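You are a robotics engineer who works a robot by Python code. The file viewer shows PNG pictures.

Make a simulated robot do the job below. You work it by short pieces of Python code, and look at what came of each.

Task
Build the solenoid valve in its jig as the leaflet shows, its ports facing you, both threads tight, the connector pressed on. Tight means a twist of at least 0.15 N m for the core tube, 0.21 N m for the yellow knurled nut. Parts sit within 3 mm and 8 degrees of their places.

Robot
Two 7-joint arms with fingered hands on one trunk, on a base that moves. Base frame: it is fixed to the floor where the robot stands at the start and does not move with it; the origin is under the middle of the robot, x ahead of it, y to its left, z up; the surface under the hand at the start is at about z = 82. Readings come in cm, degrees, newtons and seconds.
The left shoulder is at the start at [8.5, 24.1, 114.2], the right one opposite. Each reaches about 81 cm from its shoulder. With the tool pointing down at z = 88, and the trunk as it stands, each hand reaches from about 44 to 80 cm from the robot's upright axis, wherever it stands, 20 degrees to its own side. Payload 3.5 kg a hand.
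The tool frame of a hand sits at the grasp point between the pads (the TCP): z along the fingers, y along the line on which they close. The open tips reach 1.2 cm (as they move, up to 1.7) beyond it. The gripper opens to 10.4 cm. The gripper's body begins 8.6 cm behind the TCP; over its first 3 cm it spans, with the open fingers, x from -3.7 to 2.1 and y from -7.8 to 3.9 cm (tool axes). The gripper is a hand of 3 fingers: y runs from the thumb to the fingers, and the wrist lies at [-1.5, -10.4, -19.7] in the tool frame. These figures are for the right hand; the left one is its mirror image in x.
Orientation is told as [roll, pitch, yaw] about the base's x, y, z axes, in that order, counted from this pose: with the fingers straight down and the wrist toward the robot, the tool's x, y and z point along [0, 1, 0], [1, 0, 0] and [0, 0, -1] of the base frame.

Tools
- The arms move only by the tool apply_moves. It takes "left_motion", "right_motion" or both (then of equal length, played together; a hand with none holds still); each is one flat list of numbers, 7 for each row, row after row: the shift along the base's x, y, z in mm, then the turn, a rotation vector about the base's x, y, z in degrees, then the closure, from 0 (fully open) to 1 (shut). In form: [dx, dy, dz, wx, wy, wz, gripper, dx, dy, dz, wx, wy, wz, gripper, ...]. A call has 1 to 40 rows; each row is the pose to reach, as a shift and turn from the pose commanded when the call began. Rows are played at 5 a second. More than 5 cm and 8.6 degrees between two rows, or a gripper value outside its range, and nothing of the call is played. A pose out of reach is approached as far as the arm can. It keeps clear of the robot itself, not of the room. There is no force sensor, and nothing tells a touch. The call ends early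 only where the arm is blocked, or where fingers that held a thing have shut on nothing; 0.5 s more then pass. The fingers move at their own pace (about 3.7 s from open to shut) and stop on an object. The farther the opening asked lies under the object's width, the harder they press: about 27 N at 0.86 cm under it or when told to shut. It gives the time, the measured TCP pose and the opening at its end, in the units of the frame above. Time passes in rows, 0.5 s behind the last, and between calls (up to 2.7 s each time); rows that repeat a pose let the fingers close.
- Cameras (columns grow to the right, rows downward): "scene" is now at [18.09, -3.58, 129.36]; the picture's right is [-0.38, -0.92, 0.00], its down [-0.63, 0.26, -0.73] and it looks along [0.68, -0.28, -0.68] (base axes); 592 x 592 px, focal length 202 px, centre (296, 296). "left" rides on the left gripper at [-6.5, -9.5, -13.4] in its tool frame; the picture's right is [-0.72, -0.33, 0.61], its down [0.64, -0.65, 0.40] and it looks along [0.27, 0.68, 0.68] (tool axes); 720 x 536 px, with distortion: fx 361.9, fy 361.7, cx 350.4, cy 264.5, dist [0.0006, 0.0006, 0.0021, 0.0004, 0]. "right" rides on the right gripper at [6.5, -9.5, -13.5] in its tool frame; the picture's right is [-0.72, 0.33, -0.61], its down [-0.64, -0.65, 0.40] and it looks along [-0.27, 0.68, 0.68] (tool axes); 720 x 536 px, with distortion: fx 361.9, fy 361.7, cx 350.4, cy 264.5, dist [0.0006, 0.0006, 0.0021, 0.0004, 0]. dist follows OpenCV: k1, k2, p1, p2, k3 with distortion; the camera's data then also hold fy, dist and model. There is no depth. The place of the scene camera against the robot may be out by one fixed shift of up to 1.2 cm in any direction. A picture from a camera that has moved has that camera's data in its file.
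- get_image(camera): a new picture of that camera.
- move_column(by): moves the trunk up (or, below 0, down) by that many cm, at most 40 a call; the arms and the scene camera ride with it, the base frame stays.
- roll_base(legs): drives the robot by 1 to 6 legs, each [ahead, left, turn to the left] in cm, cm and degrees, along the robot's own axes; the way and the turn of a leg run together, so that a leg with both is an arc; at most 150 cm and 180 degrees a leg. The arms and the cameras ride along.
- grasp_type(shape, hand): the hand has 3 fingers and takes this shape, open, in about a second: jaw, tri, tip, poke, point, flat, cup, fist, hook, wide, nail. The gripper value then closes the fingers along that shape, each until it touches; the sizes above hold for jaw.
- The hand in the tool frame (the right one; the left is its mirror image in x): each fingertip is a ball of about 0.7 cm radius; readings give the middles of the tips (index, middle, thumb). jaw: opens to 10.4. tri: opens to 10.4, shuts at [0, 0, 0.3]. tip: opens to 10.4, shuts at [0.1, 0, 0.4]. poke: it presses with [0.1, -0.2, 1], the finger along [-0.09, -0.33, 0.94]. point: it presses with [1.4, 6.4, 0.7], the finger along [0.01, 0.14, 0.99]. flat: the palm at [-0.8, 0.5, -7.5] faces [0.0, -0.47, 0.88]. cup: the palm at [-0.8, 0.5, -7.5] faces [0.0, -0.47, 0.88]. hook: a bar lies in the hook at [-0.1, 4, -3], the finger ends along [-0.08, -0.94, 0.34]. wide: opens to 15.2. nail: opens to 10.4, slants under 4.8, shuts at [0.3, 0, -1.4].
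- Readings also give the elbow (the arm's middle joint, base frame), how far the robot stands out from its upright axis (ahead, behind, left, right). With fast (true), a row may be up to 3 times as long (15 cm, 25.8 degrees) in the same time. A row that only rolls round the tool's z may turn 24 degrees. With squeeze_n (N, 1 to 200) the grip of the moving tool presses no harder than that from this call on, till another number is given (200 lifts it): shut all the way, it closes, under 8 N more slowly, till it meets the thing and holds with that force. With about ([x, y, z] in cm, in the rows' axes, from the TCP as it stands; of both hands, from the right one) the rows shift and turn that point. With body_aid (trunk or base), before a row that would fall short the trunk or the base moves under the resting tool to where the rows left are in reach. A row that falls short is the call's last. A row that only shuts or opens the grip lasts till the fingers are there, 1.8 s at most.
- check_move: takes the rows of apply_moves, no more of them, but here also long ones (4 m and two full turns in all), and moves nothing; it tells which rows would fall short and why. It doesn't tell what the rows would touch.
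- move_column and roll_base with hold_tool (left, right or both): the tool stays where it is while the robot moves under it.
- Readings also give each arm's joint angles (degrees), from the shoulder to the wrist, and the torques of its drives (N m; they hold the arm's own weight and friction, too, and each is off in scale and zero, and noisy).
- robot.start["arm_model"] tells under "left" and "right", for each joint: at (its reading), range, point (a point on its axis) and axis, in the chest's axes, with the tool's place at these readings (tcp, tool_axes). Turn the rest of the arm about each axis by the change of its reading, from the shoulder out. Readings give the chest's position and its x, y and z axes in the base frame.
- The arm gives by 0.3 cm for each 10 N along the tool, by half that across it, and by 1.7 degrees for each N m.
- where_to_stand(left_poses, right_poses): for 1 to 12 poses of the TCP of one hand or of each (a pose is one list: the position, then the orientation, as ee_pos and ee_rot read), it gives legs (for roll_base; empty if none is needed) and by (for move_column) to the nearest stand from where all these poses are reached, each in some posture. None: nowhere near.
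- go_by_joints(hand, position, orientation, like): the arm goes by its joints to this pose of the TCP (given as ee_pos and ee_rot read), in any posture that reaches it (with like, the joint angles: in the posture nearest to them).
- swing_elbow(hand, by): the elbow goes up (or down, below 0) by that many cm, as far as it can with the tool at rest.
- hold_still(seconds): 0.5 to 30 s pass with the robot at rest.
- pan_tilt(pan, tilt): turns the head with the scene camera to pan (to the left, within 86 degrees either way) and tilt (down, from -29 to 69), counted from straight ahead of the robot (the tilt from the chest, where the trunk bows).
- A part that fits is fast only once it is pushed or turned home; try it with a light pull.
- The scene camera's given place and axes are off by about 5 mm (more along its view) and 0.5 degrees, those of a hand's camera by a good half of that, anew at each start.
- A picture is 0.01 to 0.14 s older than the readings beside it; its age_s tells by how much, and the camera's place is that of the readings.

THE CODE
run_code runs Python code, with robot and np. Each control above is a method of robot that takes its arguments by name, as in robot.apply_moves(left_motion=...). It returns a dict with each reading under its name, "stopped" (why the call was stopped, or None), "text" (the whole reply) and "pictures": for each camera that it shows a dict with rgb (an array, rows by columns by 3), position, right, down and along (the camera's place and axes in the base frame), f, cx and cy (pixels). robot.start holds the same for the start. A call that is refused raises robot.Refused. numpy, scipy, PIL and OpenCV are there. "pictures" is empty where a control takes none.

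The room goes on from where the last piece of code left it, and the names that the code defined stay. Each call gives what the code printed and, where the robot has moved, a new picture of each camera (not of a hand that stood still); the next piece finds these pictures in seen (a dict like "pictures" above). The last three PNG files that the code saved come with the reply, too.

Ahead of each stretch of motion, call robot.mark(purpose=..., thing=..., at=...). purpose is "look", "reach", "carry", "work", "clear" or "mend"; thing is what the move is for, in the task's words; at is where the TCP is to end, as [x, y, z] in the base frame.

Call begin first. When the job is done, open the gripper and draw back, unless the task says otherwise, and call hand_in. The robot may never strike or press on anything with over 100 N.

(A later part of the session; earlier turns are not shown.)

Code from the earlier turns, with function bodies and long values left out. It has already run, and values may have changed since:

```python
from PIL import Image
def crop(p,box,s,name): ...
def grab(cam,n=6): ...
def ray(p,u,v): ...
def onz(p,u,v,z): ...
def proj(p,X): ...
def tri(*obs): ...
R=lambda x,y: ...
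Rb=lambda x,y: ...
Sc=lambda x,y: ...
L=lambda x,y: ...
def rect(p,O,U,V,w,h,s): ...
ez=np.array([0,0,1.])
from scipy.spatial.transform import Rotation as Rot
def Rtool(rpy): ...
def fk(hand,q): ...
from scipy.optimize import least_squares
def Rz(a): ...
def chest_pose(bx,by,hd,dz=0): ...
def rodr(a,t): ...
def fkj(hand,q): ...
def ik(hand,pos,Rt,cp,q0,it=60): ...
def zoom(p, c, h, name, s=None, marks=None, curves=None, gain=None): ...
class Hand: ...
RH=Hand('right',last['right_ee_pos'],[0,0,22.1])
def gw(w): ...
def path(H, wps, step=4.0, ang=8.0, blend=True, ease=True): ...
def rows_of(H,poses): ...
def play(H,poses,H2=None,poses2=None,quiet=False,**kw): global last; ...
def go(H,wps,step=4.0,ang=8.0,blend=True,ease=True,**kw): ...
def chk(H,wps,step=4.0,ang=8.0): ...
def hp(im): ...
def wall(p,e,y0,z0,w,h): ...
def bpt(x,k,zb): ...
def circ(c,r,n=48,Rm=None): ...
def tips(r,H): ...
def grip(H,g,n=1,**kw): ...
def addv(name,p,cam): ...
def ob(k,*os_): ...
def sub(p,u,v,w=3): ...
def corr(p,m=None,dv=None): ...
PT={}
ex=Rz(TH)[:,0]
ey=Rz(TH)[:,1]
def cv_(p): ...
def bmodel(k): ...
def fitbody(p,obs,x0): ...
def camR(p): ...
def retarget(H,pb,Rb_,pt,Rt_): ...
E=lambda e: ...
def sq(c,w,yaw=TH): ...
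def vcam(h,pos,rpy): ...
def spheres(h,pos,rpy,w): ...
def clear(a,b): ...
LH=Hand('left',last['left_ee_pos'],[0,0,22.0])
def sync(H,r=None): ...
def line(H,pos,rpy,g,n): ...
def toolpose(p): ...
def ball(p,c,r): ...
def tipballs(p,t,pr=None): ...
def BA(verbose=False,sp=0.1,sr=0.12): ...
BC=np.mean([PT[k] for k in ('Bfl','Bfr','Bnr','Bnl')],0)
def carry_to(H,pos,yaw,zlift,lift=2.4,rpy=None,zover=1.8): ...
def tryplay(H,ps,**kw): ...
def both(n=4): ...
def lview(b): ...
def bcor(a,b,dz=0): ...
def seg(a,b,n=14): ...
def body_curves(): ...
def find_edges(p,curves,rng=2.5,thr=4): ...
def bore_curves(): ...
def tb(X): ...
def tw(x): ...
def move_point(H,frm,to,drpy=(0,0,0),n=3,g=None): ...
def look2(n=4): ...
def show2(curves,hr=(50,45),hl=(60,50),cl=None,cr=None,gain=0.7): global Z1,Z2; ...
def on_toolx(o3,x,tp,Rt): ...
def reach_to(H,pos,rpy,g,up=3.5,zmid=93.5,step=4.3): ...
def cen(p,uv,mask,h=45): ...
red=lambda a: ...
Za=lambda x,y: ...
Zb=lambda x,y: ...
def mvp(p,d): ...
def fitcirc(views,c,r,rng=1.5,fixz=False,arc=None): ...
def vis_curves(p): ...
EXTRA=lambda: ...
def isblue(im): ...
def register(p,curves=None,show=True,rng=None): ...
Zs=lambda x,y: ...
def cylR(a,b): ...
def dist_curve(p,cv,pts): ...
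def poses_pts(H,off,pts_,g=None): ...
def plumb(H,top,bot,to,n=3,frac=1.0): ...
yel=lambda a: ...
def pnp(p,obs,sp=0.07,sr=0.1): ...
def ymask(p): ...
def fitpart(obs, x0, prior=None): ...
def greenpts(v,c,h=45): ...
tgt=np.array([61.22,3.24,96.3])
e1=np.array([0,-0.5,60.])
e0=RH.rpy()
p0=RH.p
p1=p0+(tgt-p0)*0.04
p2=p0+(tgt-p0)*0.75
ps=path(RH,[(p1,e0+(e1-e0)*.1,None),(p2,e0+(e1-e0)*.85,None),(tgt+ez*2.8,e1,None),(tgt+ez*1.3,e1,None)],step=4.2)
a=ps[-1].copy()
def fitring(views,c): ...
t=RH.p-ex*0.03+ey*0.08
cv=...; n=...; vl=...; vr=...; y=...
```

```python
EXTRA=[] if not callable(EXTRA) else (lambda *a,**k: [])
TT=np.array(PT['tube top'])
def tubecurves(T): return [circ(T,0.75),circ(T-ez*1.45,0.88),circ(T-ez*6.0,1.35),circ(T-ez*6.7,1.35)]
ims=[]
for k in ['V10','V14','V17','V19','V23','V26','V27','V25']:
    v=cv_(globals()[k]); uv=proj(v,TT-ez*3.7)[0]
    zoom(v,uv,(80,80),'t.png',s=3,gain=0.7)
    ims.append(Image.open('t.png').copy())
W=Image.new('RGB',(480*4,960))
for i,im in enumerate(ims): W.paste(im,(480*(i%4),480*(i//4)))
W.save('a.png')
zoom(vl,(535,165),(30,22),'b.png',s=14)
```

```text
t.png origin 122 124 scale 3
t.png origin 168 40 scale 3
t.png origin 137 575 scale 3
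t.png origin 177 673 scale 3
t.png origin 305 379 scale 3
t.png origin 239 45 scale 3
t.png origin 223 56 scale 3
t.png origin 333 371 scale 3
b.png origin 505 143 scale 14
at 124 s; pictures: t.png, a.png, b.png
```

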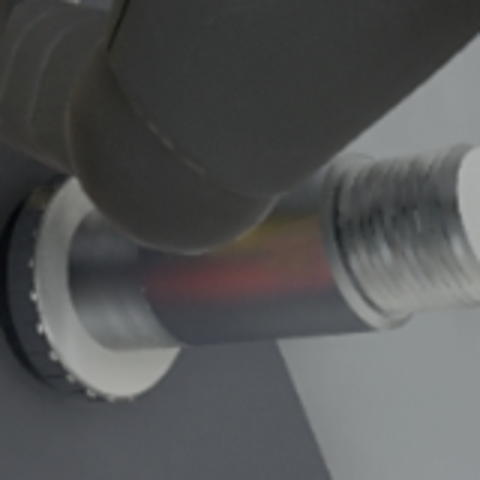

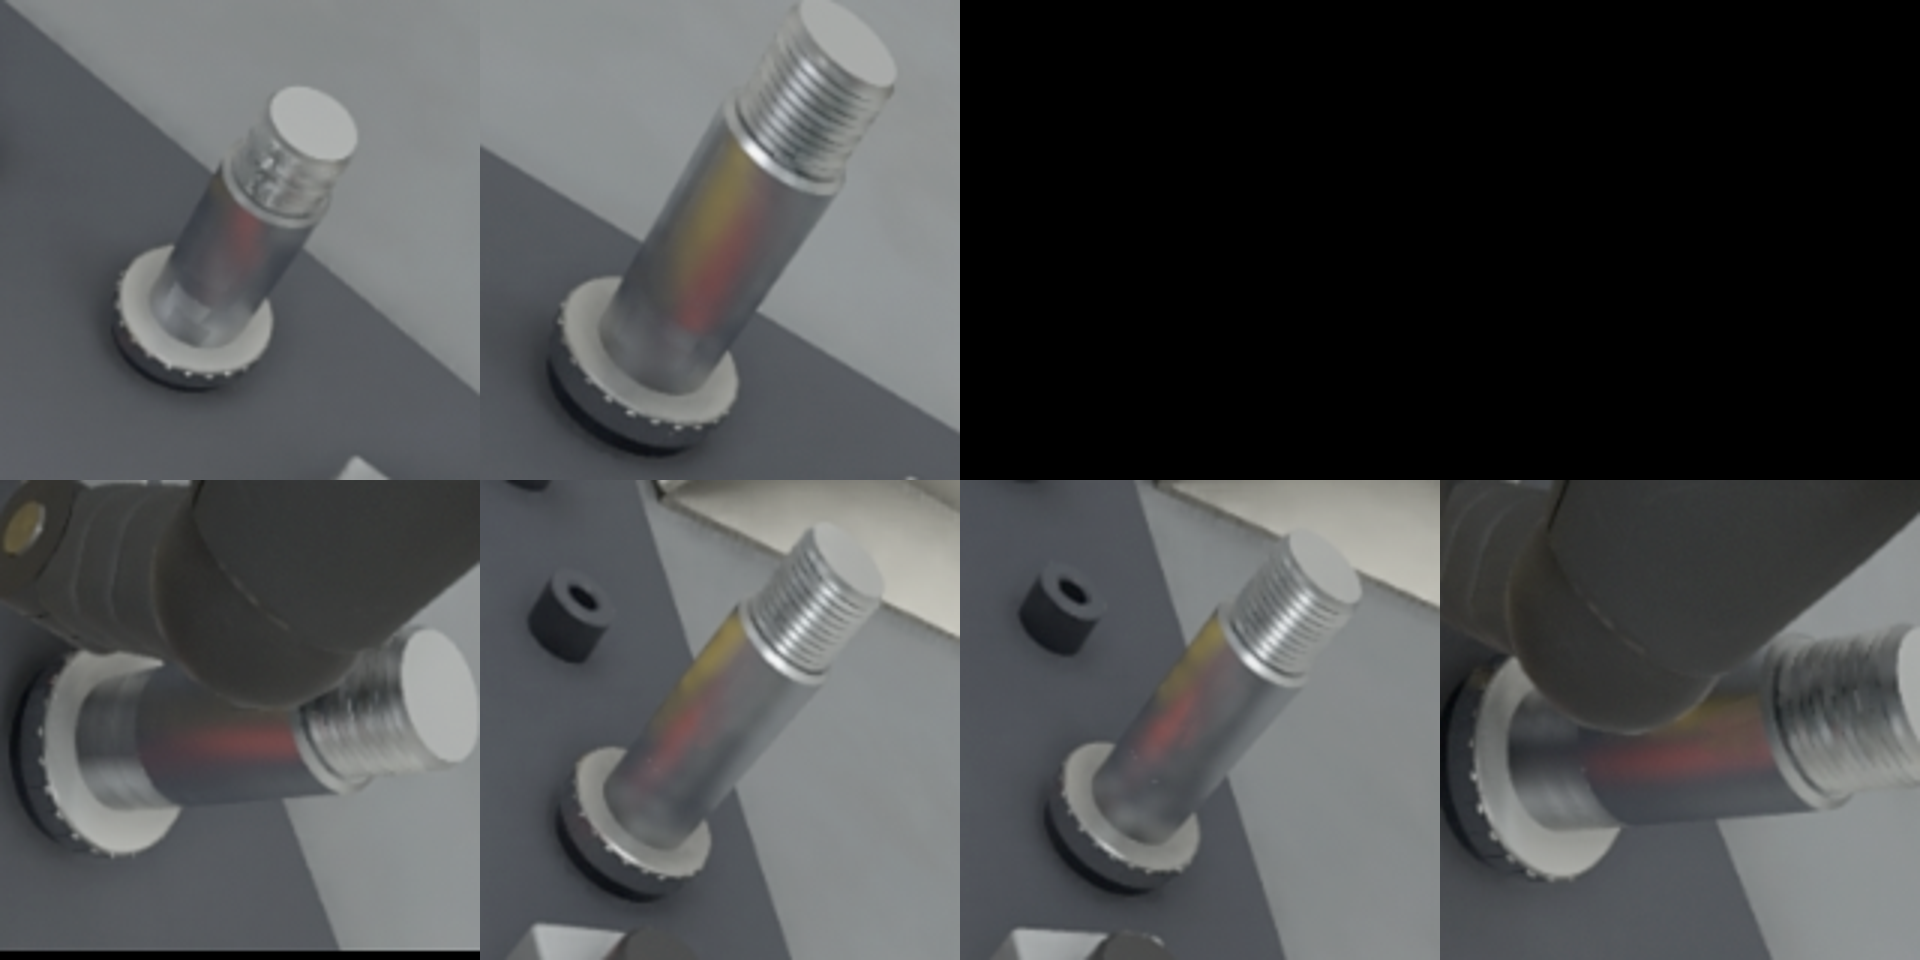

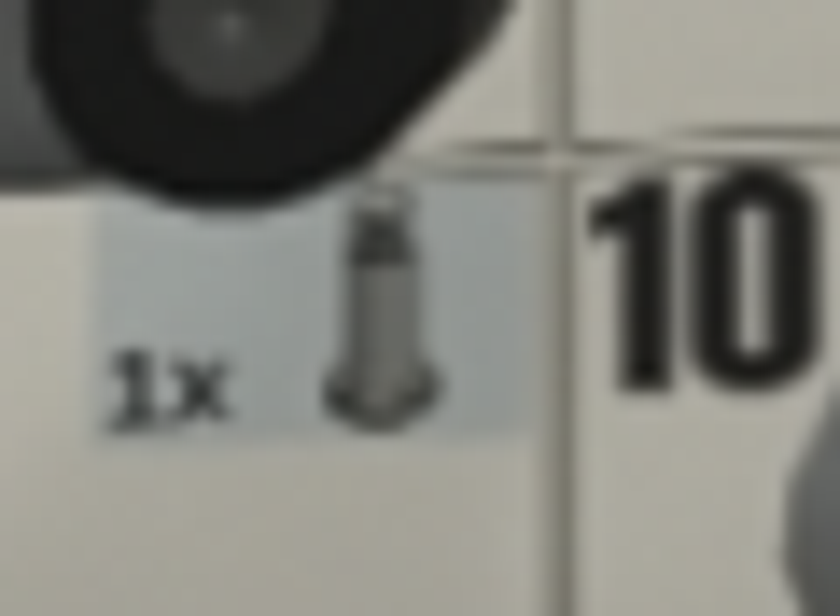

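```python
vs=[cv_(globals()[k]) for k in ['V10','V14','V23','V26','V27','V25']]
print('top',fitcirc(vs,TT,0.75,rng=2.5))
for dz in (1.5,1.7): print('shoulder',fitcirc(vs,TT-ez*dz,0.88,rng=2.0))
for dz in (5.9,6.1): print('flange',fitcirc(vs,TT-ez*dz,1.35,rng=2.5))
zoom(vs[1],TT-ez*3.7,(80,90),'a.png',s=6,gain=0.7,curves=[circ(TT,0.75),circ(TT-ez*1.6,0.88),circ(TT-ez*6.0,1.38),circ(TT-ez*6.9,1.38),circ(TT-ez*7.42,1.3)])
am=robot.start['arm_model']['right']; print(am)
P=np.array([60.94,3.2,100.6])
for y1 in (200,240,270):
    ps=[np.r_[P,0,0,60,0.7]]+[np.r_[P,0,0,y,0.7] for y in np.linspace(60,y1,8)[1:]]+[np.r_[P,0,0,y,0.7] for y in np.arange(y1-20,-121,-20)]
    try: print(y1,[int(p[5]) for p in ps],robot.check_move(right_motion=rows_of(RH,ps))['text'])
    except Exception as e: print(e)
```

```text
top (array([ 57.48, -23.83,  90.26,   0.72]), np.float64(0.13))
shoulder (array([ 57.47, -23.83,  88.71,   0.88]), np.float64(0.26))
shoulder (array([ 57.46, -23.82,  88.51,   0.85]), np.float64(0.42))
flange (array([ 57.51, -23.82,  84.31,   1.31]), np.float64(0.37))
flange (array([ 57.52, -23.82,  84.03,   1.42]), np.float64(0.43))
a.png origin 168 30 scale 6
{'at': [80.41, 65.18, -17.33, 118.3, 79.1, -115.17, 36.6], 'range': [[-66.0, 170.0], [-23.0, 147.0], [-147.0, 147.0], [2.0, 144.0], [-164.0, 164.0], [-115.0, 115.0], [-172.0, 172.0]], 'point': [[2.0, -17.35, 0.0], [2.0, -24.05, 0.0], [5.75, -32.26, -0.63], [15.71, -51.07, 0.46], [18.93, -48.38, 8.83], [22.31, -38.15, 24.4], [26.35, -38.15, 20.68]], 'axis': [[0.0, -1.0, 0.0], [-0.1666, 0.0, -0.986], [0.4139, -0.9076, -0.07], [-0.8047, -0.4007, 0.4381], [0.1786, 0.5404, 0.8223], [0.4039, -0.8023, 0.4395], [0.7361, -0.0002, -0.6769]], 'slides': [False, False, False, False, False, False, False], 'tcp': [36.14, -36.65, 6.88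], 'tool_axes': [[-0.0005, 1.0, -0.0008], [0.9836, 0.0006, 0.1805], [0.1805, -0.0007, -0.9836]]}
200 [60, 80, 100, 120, 140, 160, 180, 200, 180, 160, 140, 120, 100, 80, 60, 40, 20, 0, -20, -40, -60, -80, -100, -120] right hand would fall short: row 23, 24 (row 23: joint 6, 7 at its end (1 is at the shoulder); short by 0.1 cm and 10.0 degrees; another posture of the arm reaches the last pose; with body_aid the robot looks for a place from which the rows are in reach)
right fingertips at the last pose, as now bent (base frame): [[59.9, 1.1, 102.1], [60.3, 4.0, 105.4], [62.2, 5.1, 102.2]]
240 [60, 85, 111, 137, 162, 188, 214, 240, 220, 200, 180, 160, 140, 120, 100, 80, 60, 40, 20, 0, -20, -40, -60, -80, -100, -120] right hand would fall short: row 25, 26 (row 25: joint 6, 7 at its end (1 is at the shoulder); short by 0.1 cm and 10.0 degrees; another posture of the arm reaches the last pose; with body_aid the robot looks for a place from which the rows are in reach)
right fingertips at the last pose, as now bent (base frame): [[59.9, 1.1, 102.1], [60.3, 4.0, 105.4], [62.2, 5.1, 102.2]]
270 [60, 90, 120, 150, 180, 210, 240, 270, 250, 230, 210, 190, 170, 150, 130, 110, 90, 70, 50, 30, 10, -10, -30, -50, -70, -90, -110] right hand would fall short: row 9, 10, 27 (row 9: joint 6, 7 at its end (1 is at the shoulder); short by 0.1 cm and 19.0 degrees; another posture of the arm reaches the last pose; with body_aid the robot looks for a place from which the rows are in reach)
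right fingertips at the last pose, as now bent (base frame): [[60.3, 1.0, 102.1], [60.2, 3.9, 105.4], [61.8, 5.3, 102.2]]
at 124 s; pictures: scene, a.png
```

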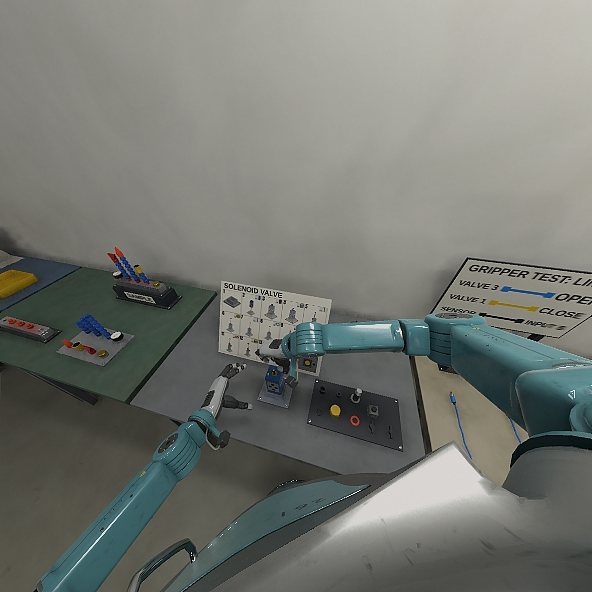

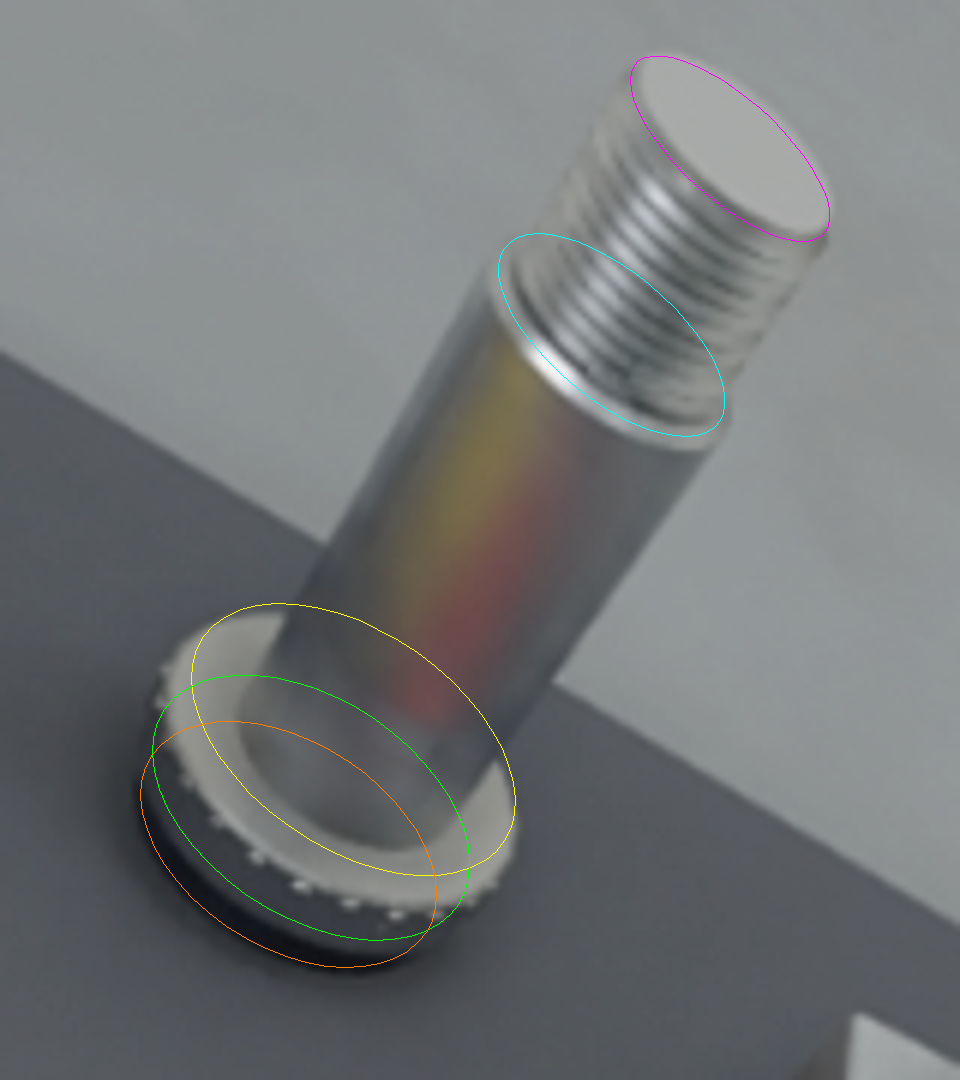

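```python
TT=np.array([57.48,-23.83,90.26]); GO=np.array([-0.25,0.05,0])
e1=np.array([0,0,120.]); tgt=TT-Rtool(e1)@GO; tgt[2]=88.0
robot.mark(purpose='reach',thing='core tube',at=list(tgt))
g=gw(3.8); e0=RH.rpy(); p0=RH.p
p2=p0+(tgt-p0)*0.2; p2[2]=100.0
p3=p0+(tgt-p0)*0.95; p3[2]=94.2
RH.g=0
ps=path(RH,[(p0+(tgt-p0)*0.04+ez*1.4,e0,g),(p2,e0+(e1-e0)*.2,g),(p3,e1,g),(tgt+ez*3.8,e1,g),(tgt,e1,g)],step=4.0)
for q in ps: q[6]=g; print(q.round(1))
r=robot.check_move(right_motion=rows_of(RH,ps)); print(r['text'])
if 'every row' in r['text']:
    last=robot.grasp_type(shape='jaw',hand='right')
    play(RH,ps)
    V28=grab('right',5); addv('V28',V28,'right'); v=cv_(V28); tp,Rt=toolpose(v)
    def tubecurves(T,Rm=np.eye(3)):
        a=Rm[:,2]; return [circ(T,0.72,48,Rm),circ(T-a*1.6,0.89,48,Rm),circ(T-a*6.35,1.44,48,Rm),circ(T-a*7.0,1.44,48,Rm),circ(T-a*7.47,0.9,48,Rm)]
    Z=zoom(v,TT-ez*3.7,(90,70),'a.png',s=7,gain=0.7,curves=tubecurves(TT)); print((TT-tp)@Rt)
```

```text
[61.   1.6 99.2 -0.  -0.5 62.   0.6]
[60.6 -1.3 99.7 -0.  -0.4 69.2  0.6]
[60.2 -4.4 99.4 -0.  -0.4 77.   0.6]
[59.7 -7.7 98.4 -0.  -0.3 84.9  0.6]
[ 59.2 -11.   97.5  -0.   -0.2  92.7   0.6]
[ 58.7 -14.4  96.5  -0.   -0.2 100.6   0.6]
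[ 58.2 -17.7  95.6  -0.   -0.1 108.4   0.6]
[ 57.7 -21.   94.6  -0.   -0.  116.    0.6]
[ 57.4 -23.4  92.3  -0.   -0.  119.8   0.6]
[ 57.3 -24.   89.4   0.    0.  120.    0.6]
[ 57.3 -24.   88.    0.    0.  120.    0.6]
every row is in reach
right fingertips at the last pose, as now bent (base frame): [[56.0, -22.1, 89.5], [58.3, -23.9, 92.8], [58.3, -26.0, 89.6]]
right t 128.1 cmd [ 57.29 -24.    88.     0.     0.   120.     0.63] 
   meas [56.98, -24.0, 88.18] [0.3, -0.1, 119.7] w 3.87 
   tips [[0.7, 2.57, 0.43], [-1.05, 2.53, 0.39], [-0.02, -2.78, 0.27]] 
   q [41.8, 61.4, -90.8, 81.0, 123.5, -43.4, -109.8] tq [7.82, 6.53, 3.2, 0.21, 0.23, -0.15, 0.07] elbow [49.73, -45.21, 128.48]
a.png origin 233 280 scale 7
[-0.31  0.08 -2.16]
at 128 s; pictures: scene, right, a.png
```

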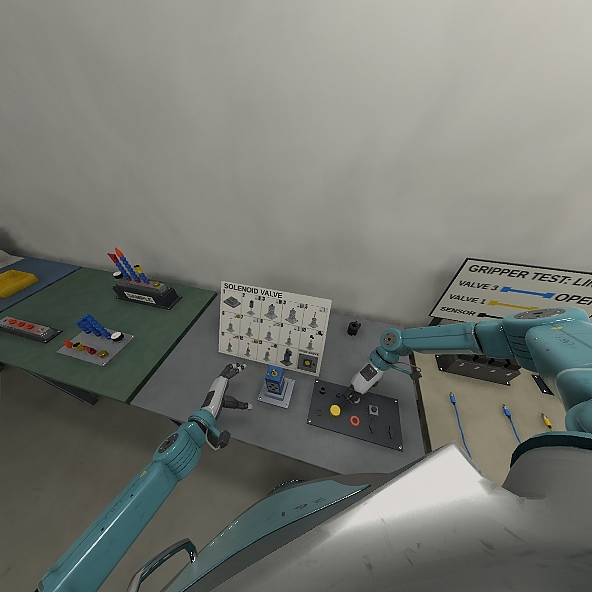

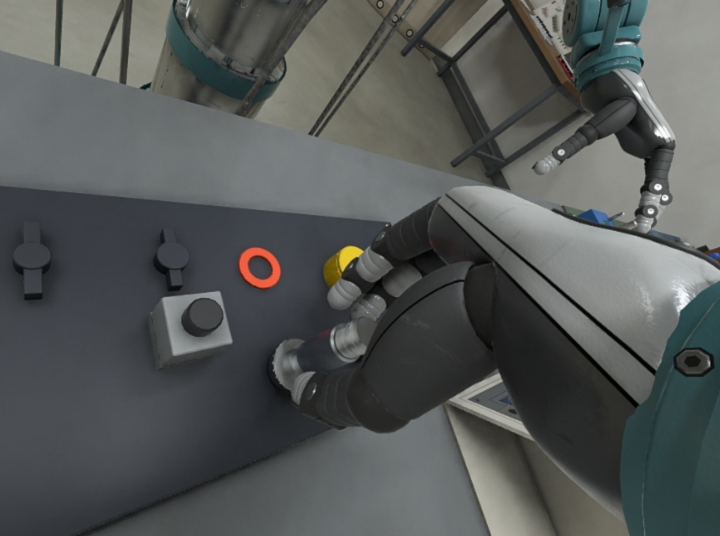

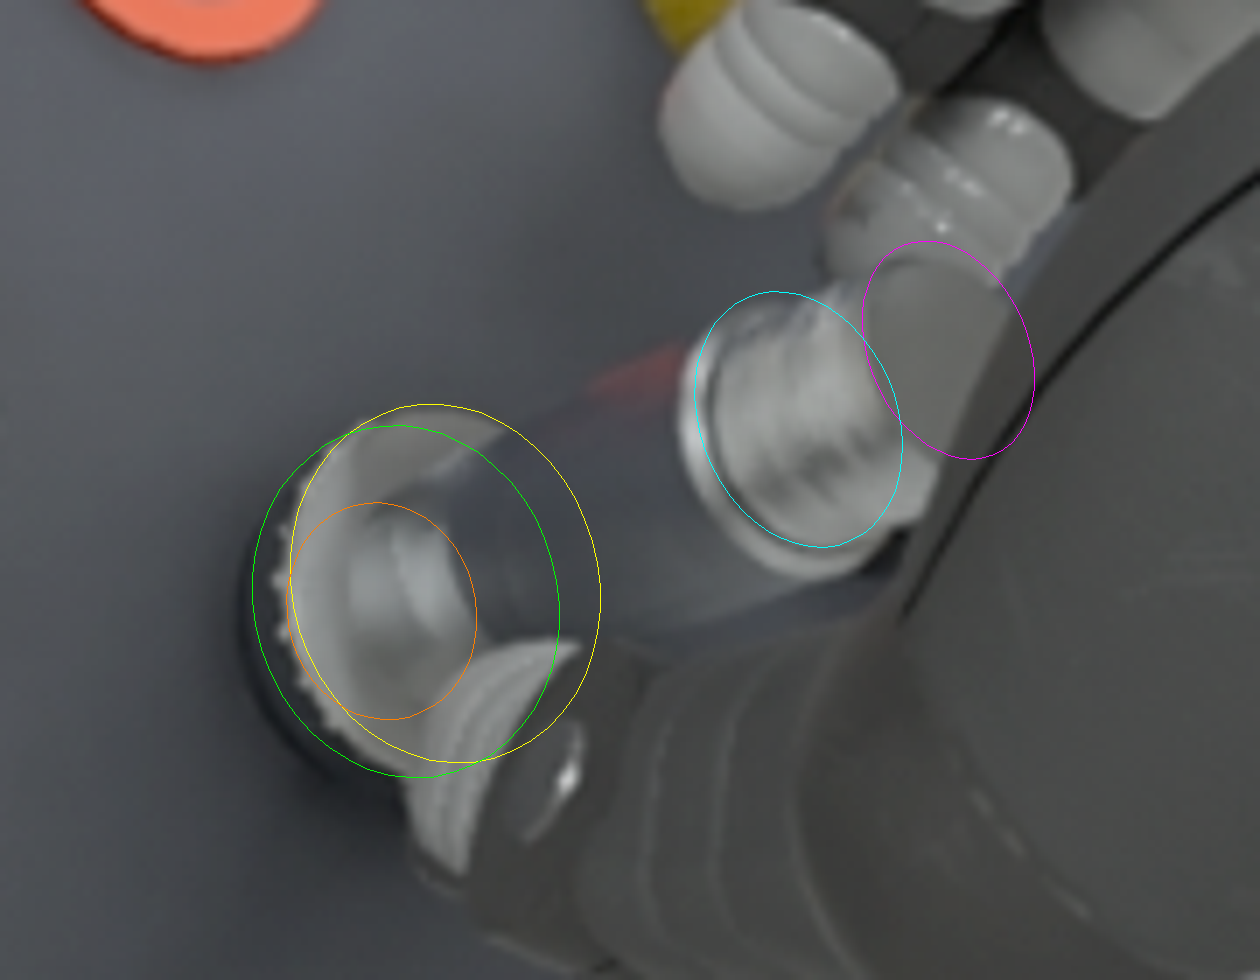

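```python
play(RH,line(RH,RH.p+Rt@np.array([-0.08,-0.08,0]),None,gw(2.4),2),quiet=True)
grip(RH,1.0,1,squeeze_n=15)
V29=grab('right',5); addv('V29',V29,'right')
robot.mark(purpose='carry',thing='core tube',at=[60.9,3.2,100.3])
play(RH,line(RH,RH.p+ez*2.4,None,None,3))
V30=grab('right',5); addv('V30',V30,'right')
v=cv_(V29); tp0,Rt0=toolpose(v); Z=zoom(v,(323,350),(90,70),'a.png',s=7,gain=0.7,curves=tubecurves(TT)); TTt=(TT-tp0)@Rt0; print(TTt)
v=cv_(V30); tp,Rt=toolpose(v); Z=zoom(v,(323,350),(90,70),'b.png',s=7,gain=0.7,curves=tubecurves(tp+Rt@TTt))
```

```text
right t 130.7 cmd [ 57.4  -24.03  88.     0.     0.   120.     1.  ] 
   meas [57.29, -24.12, 88.17] [0.3, 0.0, 119.7] w 1.4 
   tips [[0.58, 1.12, 0.26], [-1.12, 1.37, 0.4], [0.12, -1.38, 0.16]] 
   q [41.9, 61.3, -90.7, 80.6, 123.5, -43.7, -109.9] tq [7.79, 5.44, 3.88, -0.22, 0.39, -0.19, -0.07] elbow [50.25, -45.08, 128.74]
right t 131.8 cmd [ 57.4  -24.03  90.4    0.     0.   120.     1.  ] 
   meas [57.51, -24.12, 90.37] [0.3, 0.0, 119.7] w 1.45 
   tips [[0.58, 1.08, 0.3], [-1.06, 1.23, 0.34], [0.07, -1.34, 0.27]] 
   q [43.9, 64.5, -90.4, 85.5, 121.5, -44.5, -106.3] tq [7.89, 5.89, 4.36, 0.04, 0.54, -0.35, 0.0] elbow [49.9, -45.67, 130.11]
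a.png origin 233 280 scale 7
[-0.19  0.08 -2.22]
b.png origin 233 280 scale 7
at 132 s; pictures: scene, right, a.png, b.png
```

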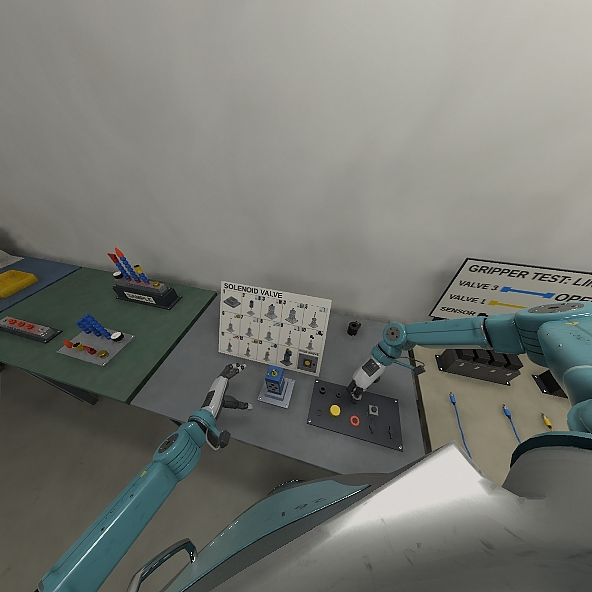

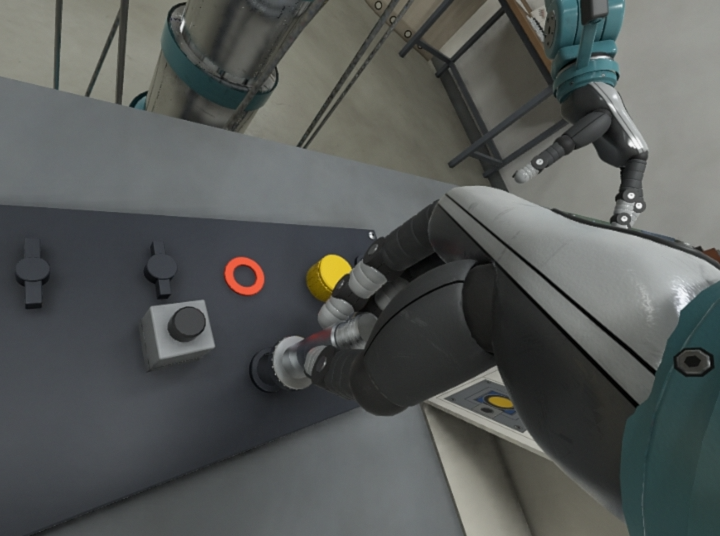

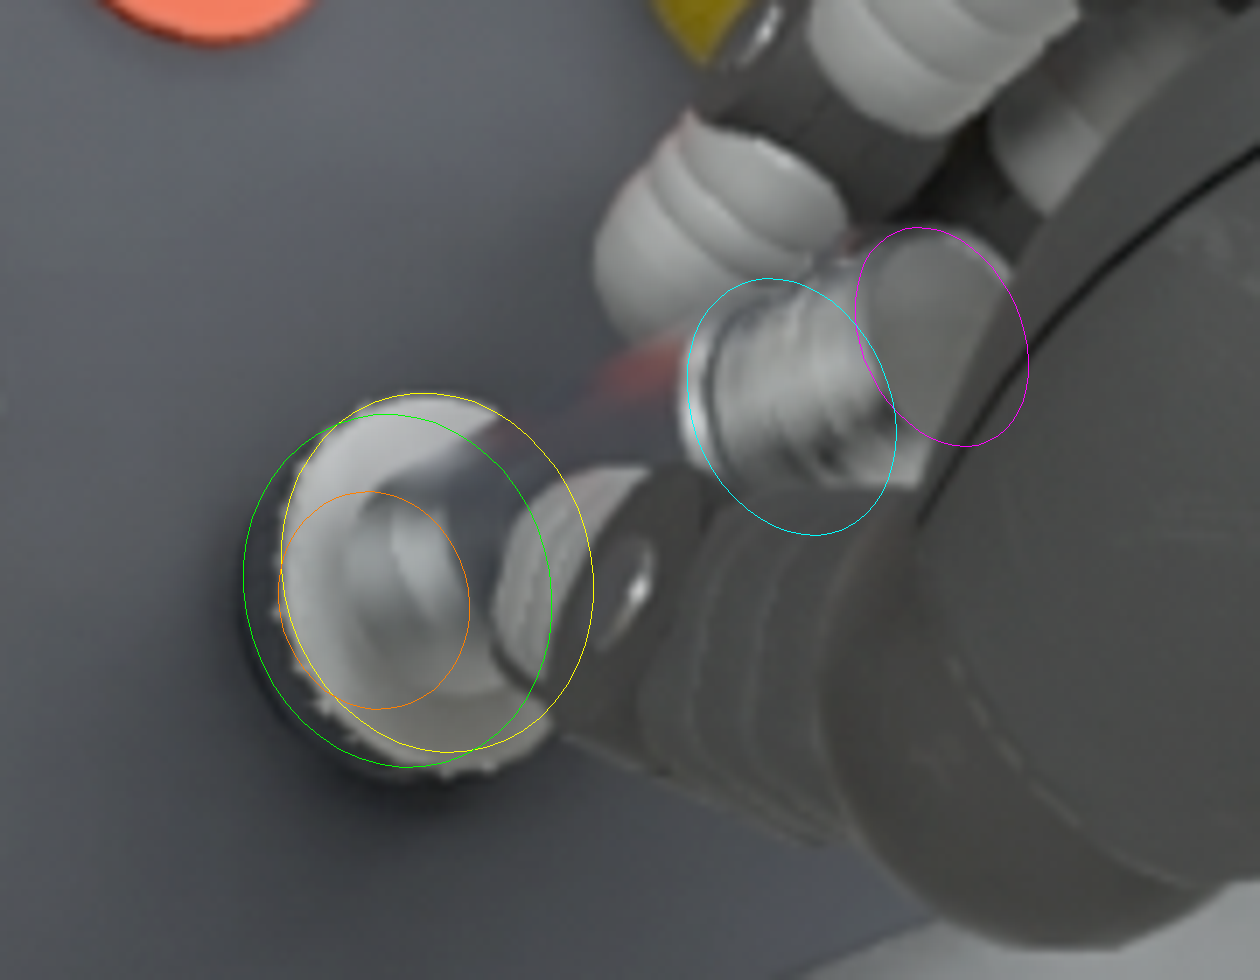

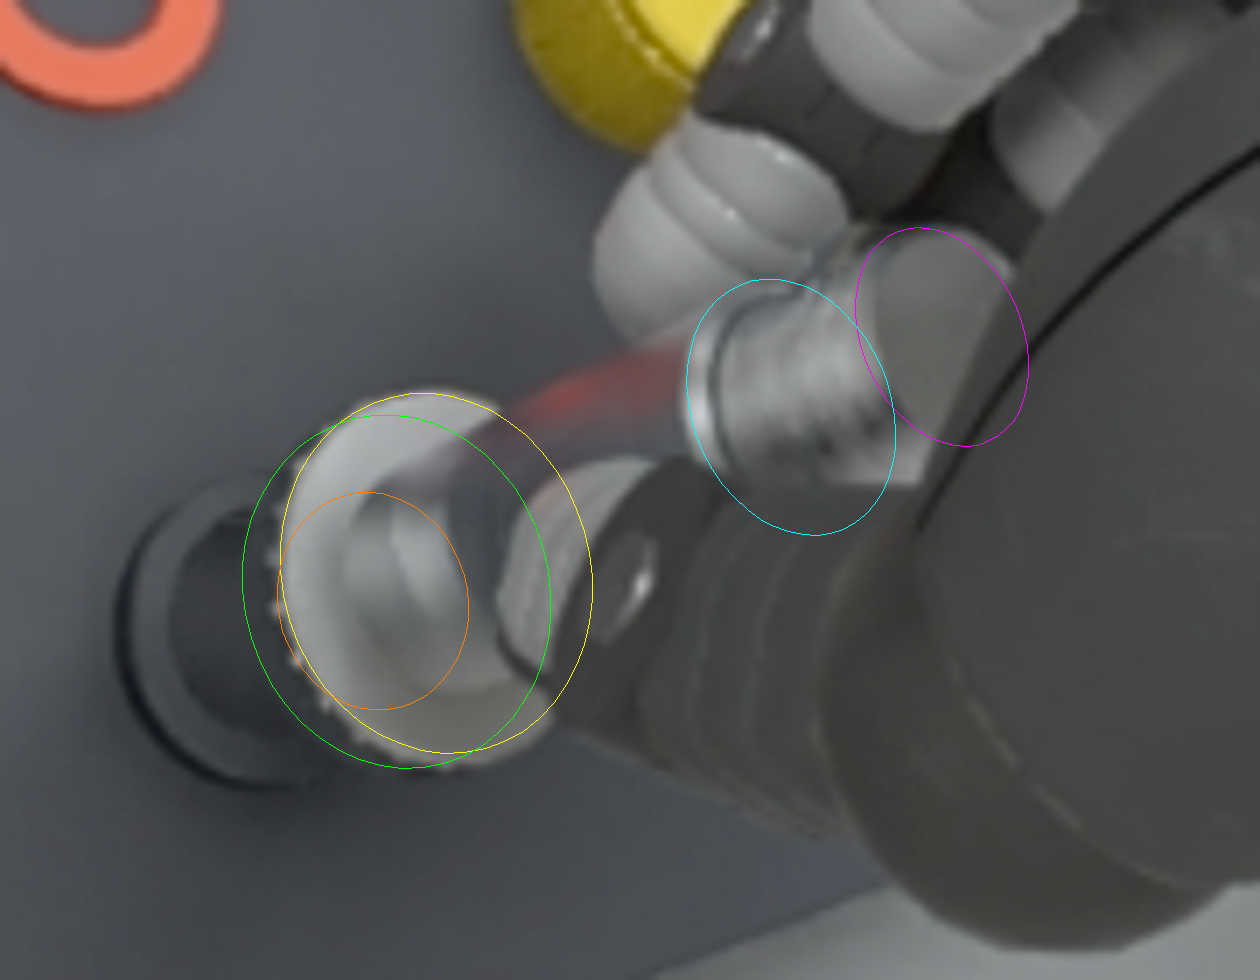

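```python
GO=np.array([-0.22,0.03,0]); e1=np.array([0,0,215.]); tgt=BC-Rtool(e1)@GO; tgt[2]=103.1
e0=np.array([0,0,120.]); p0=RH.p
p1=p0+(tgt-p0)*0.12; p1[2]=95
p2=p0+(tgt-p0)*0.7; p2[2]=104.3
ps=path(RH,[(p1,e0+(e1-e0)*.15,None),(p2,e0+(e1-e0)*.72,None),(tgt+ez*1.2,e0+(e1-e0)*.96,None),(tgt,e1,None)],step=4.0)
for q in ps: print(q.round(1),round(clear(spheres('right',q[:3],q[3:6],1.5),spheres('left',LH.p,LH.rpy(),10.4)),1))
tryplay(RH,ps)
vr,vl=look2()
T=tw([0,0,RH.p[2]+2.25-BC[2]])
show2(tubecurves(T),hr=(95,75),hl=(90,130),cl=tw([0,0,4.5]),cr=tw([0,0,4]))
```

```text
[ 57.5 -23.1  91.7   0.    0.  124.1   1. ] 28.1
[ 57.8 -21.3  94.1   0.    0.  131.6   1. ] 27.2
[ 58.  -19.4  95.8   0.    0.  139.1   1. ] 26.2
[ 58.3 -17.2  97.1   0.    0.  146.6   1. ] 24.7
[ 58.6 -15.   98.4   0.    0.  154.    1. ] 23.1
[ 58.9 -12.9  99.7   0.    0.  161.5   1. ] 21.7
[ 59.2 -10.7 101.    0.    0.  169.    1. ] 20.3
[ 59.5  -8.5 102.3   0.    0.  176.5   1. ] 19.2
[ 59.8  -6.4 103.5   0.    0.  184.    1. ] 18.3
[ 60.1  -4.  104.2   0.    0.  191.4   1. ] 16.3
[ 60.5  -1.3 104.3   0.    0.  198.9   1. ] 13.8
[ 60.9   1.3 104.3   0.    0.  206.4   1. ] 11.4
[ 61.1   2.9 103.8   0.    0.  212.4   1. ] 9.7
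[ 61.1   3.  103.1   0.    0.  215.    1. ] 9.1
right t 135.1 cmd [ 61.09   3.04 103.1    0.     0.   215.     1.  ] 
   meas [61.0, 2.97, 103.07] [0.2, 0.0, -144.9] w 1.35 
   tips [[0.58, 1.08, 0.3], [-1.18, 1.17, 0.24], [-0.05, -1.28, 0.14]] 
   q [73.0, 1.2, -97.0, 44.5, 101.5, -103.8, -148.1] tq [16.12, -0.48, 3.49, -0.75, 0.16, -0.61, 0.05] elbow [56.12, -13.17, 131.97]
reg right 68 [-0.    0.07 -0.07  0.05 -0.02 -0.05] med px 0.21
reg left 55 [ 0.03 -0.    0.05 -0.02  0.01  0.02] med px 0.1
a.png origin 206 285 scale 5
b.png origin 439 48 scale 4
at 135 s; pictures: scene, right, a.png, b.png
```

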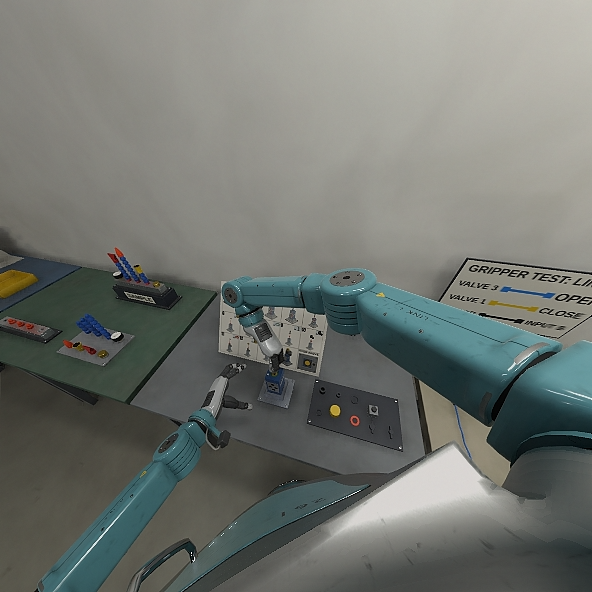

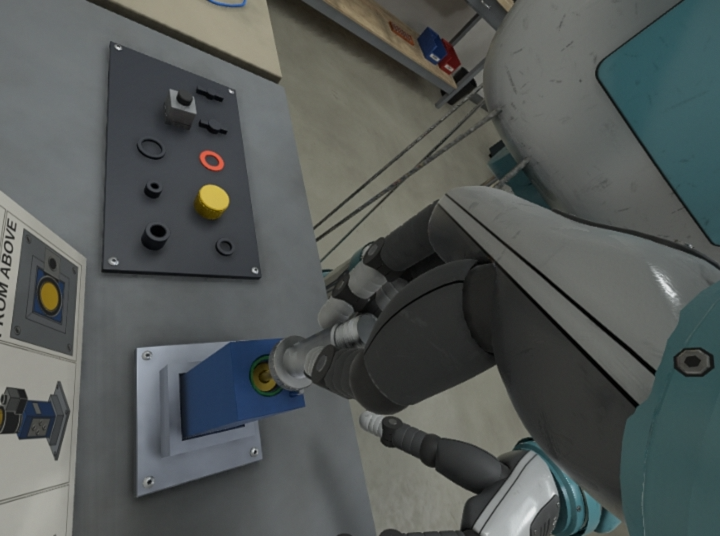

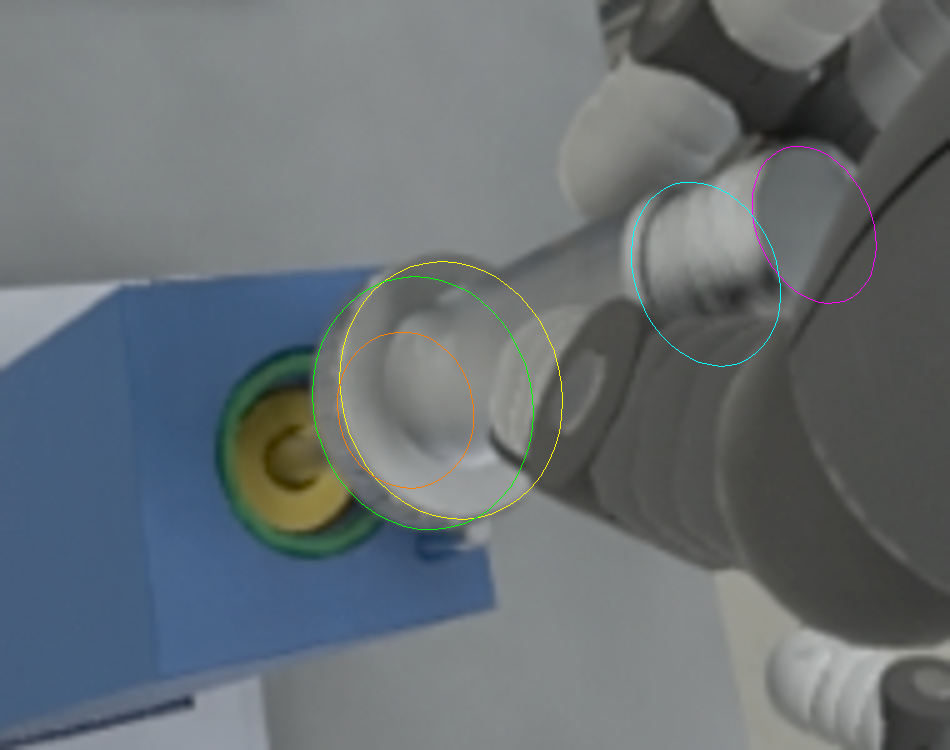

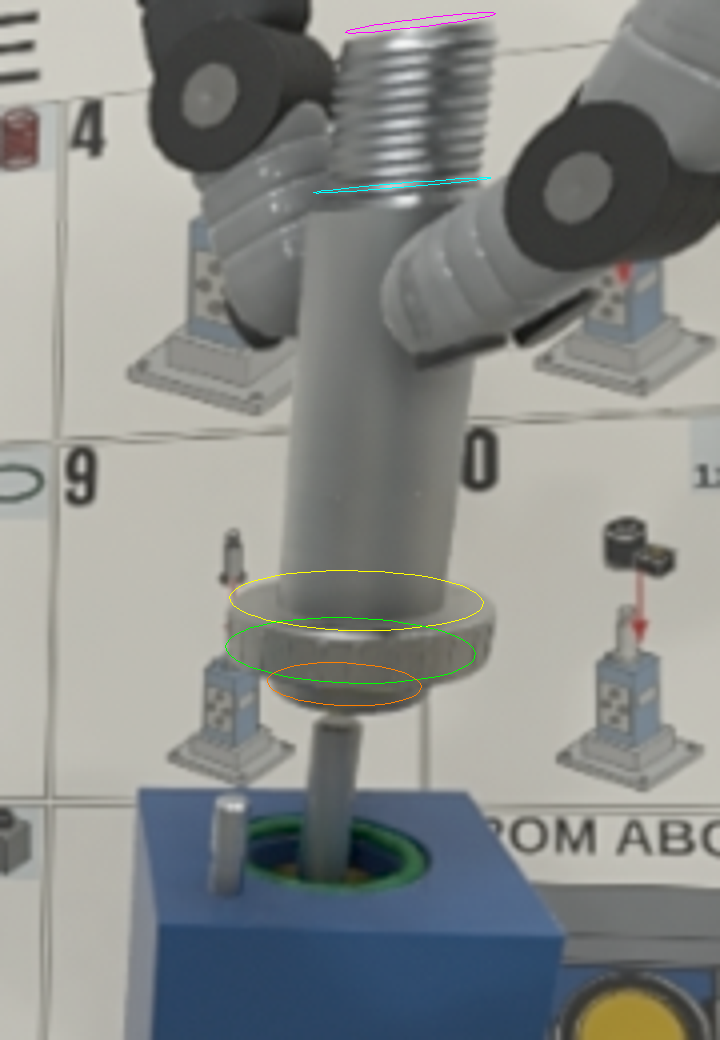

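```python
def sil(v,c,a,r,z0,z1,side,n=14):
    d=v['position']-c; d=d-a*(d@a); L=np.linalg.norm(d); d/=L; s=np.cross(a,d)*side
    off=r*(d*r/L+s*np.sqrt(1-(r/L)**2)); return c+off+np.linspace(z0,z1,n)[:,None]*a
def arc(v,c,a,r,z,a0,a1,n=20):
    d=v['position']-c; d=d-a*(d@a); d/=np.linalg.norm(d); s=np.cross(a,d); t=np.radians(np.linspace(a0,a1,n))[:,None]
    return c+a*z+r*(d*np.cos(t)+s*np.sin(t))
def fitmodel(views,model,x0,sd,rngs=(2.5,1.4,1.0)):
    x=np.array(x0,float)
    for rg in rngs:
        EE=[find_edges(v,model(v,x),rg,thr=3) for v in views]
        def f(y):
            res=[]
            for v,E_ in zip(views,EE):
                cs=[proj(v,c) for c in model(v,y)]; res+=[(cs[e[3]][e[4]]-e[1])@e[2] for e in E_]
            r=np.array(res)/0.3; return np.r_[np.sign(r)*np.sqrt(np.log1p(r*r)),(y-x0)/sd]
        s=least_squares(f,x); x=s.x
    print('fit',x.round(3),'n',[len(e) for e in EE],'sd',np.sqrt(np.diag(np.linalg.inv(s.jac.T@s.jac))).round(3),'med',np.median(np.abs(s.fun)).round(2)); return x
def tubem(v,x):  # x: flange-top centre (bore frame), tilt, r shank, r flange, flange thickness
    c=tw(x[:3]); a=cylR(*x[3:5])[:,2]; rs,rf,hf=x[5:8]
    if v['cam']=='left':
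        return [sil(v,c,a,rs,0.5,2.9,1),sil(v,c,a,rs,0.5,2.9,-1),sil(v,c,a,rf,-0.45,-0.1,1,4),sil(v,c,a,rf,-0.45,-0.1,-1,4),arc(v,c,a,rf,-hf,-75,75),arc(v,c,a,rf-.03,0,-70,70)]
    return [sil(v,c,a,rs,1.6,3.0,1),arc(v,c,a,rf-.03,0,95,135,10),arc(v,c,a,rf,-hf,-70,75),arc(v,c,a,rs,4.65,-40,60,10)]
x=fitmodel([vr,vl],tubem,np.array([0,-0.07,3.45,0,0,0.93,1.5,0.62]),np.array([.3,.3,.3,3,3,.1,.1,.1]))
Z1=zoom(vr,tw([0,0,4]),(80,60),'a.png',s=8,gain=0.7,curves=tubem(vr,x))
Z2=zoom(vl,tw([0,0,3.5]),(60,65),'b.png',s=9,gain=0.7,curves=tubem(vl,x))
```

```text
fit [-0.09 -0.06  3.46  0.11  0.62  0.94  1.51  0.61] n [37, 71] sd [0.01 0.   0.01 0.13 0.12 0.   0.   0.01] med 0.41
a.png origin 221 300 scale 8
b.png origin 467 133 scale 9
at 135 s; pictures: a.png, b.png
```

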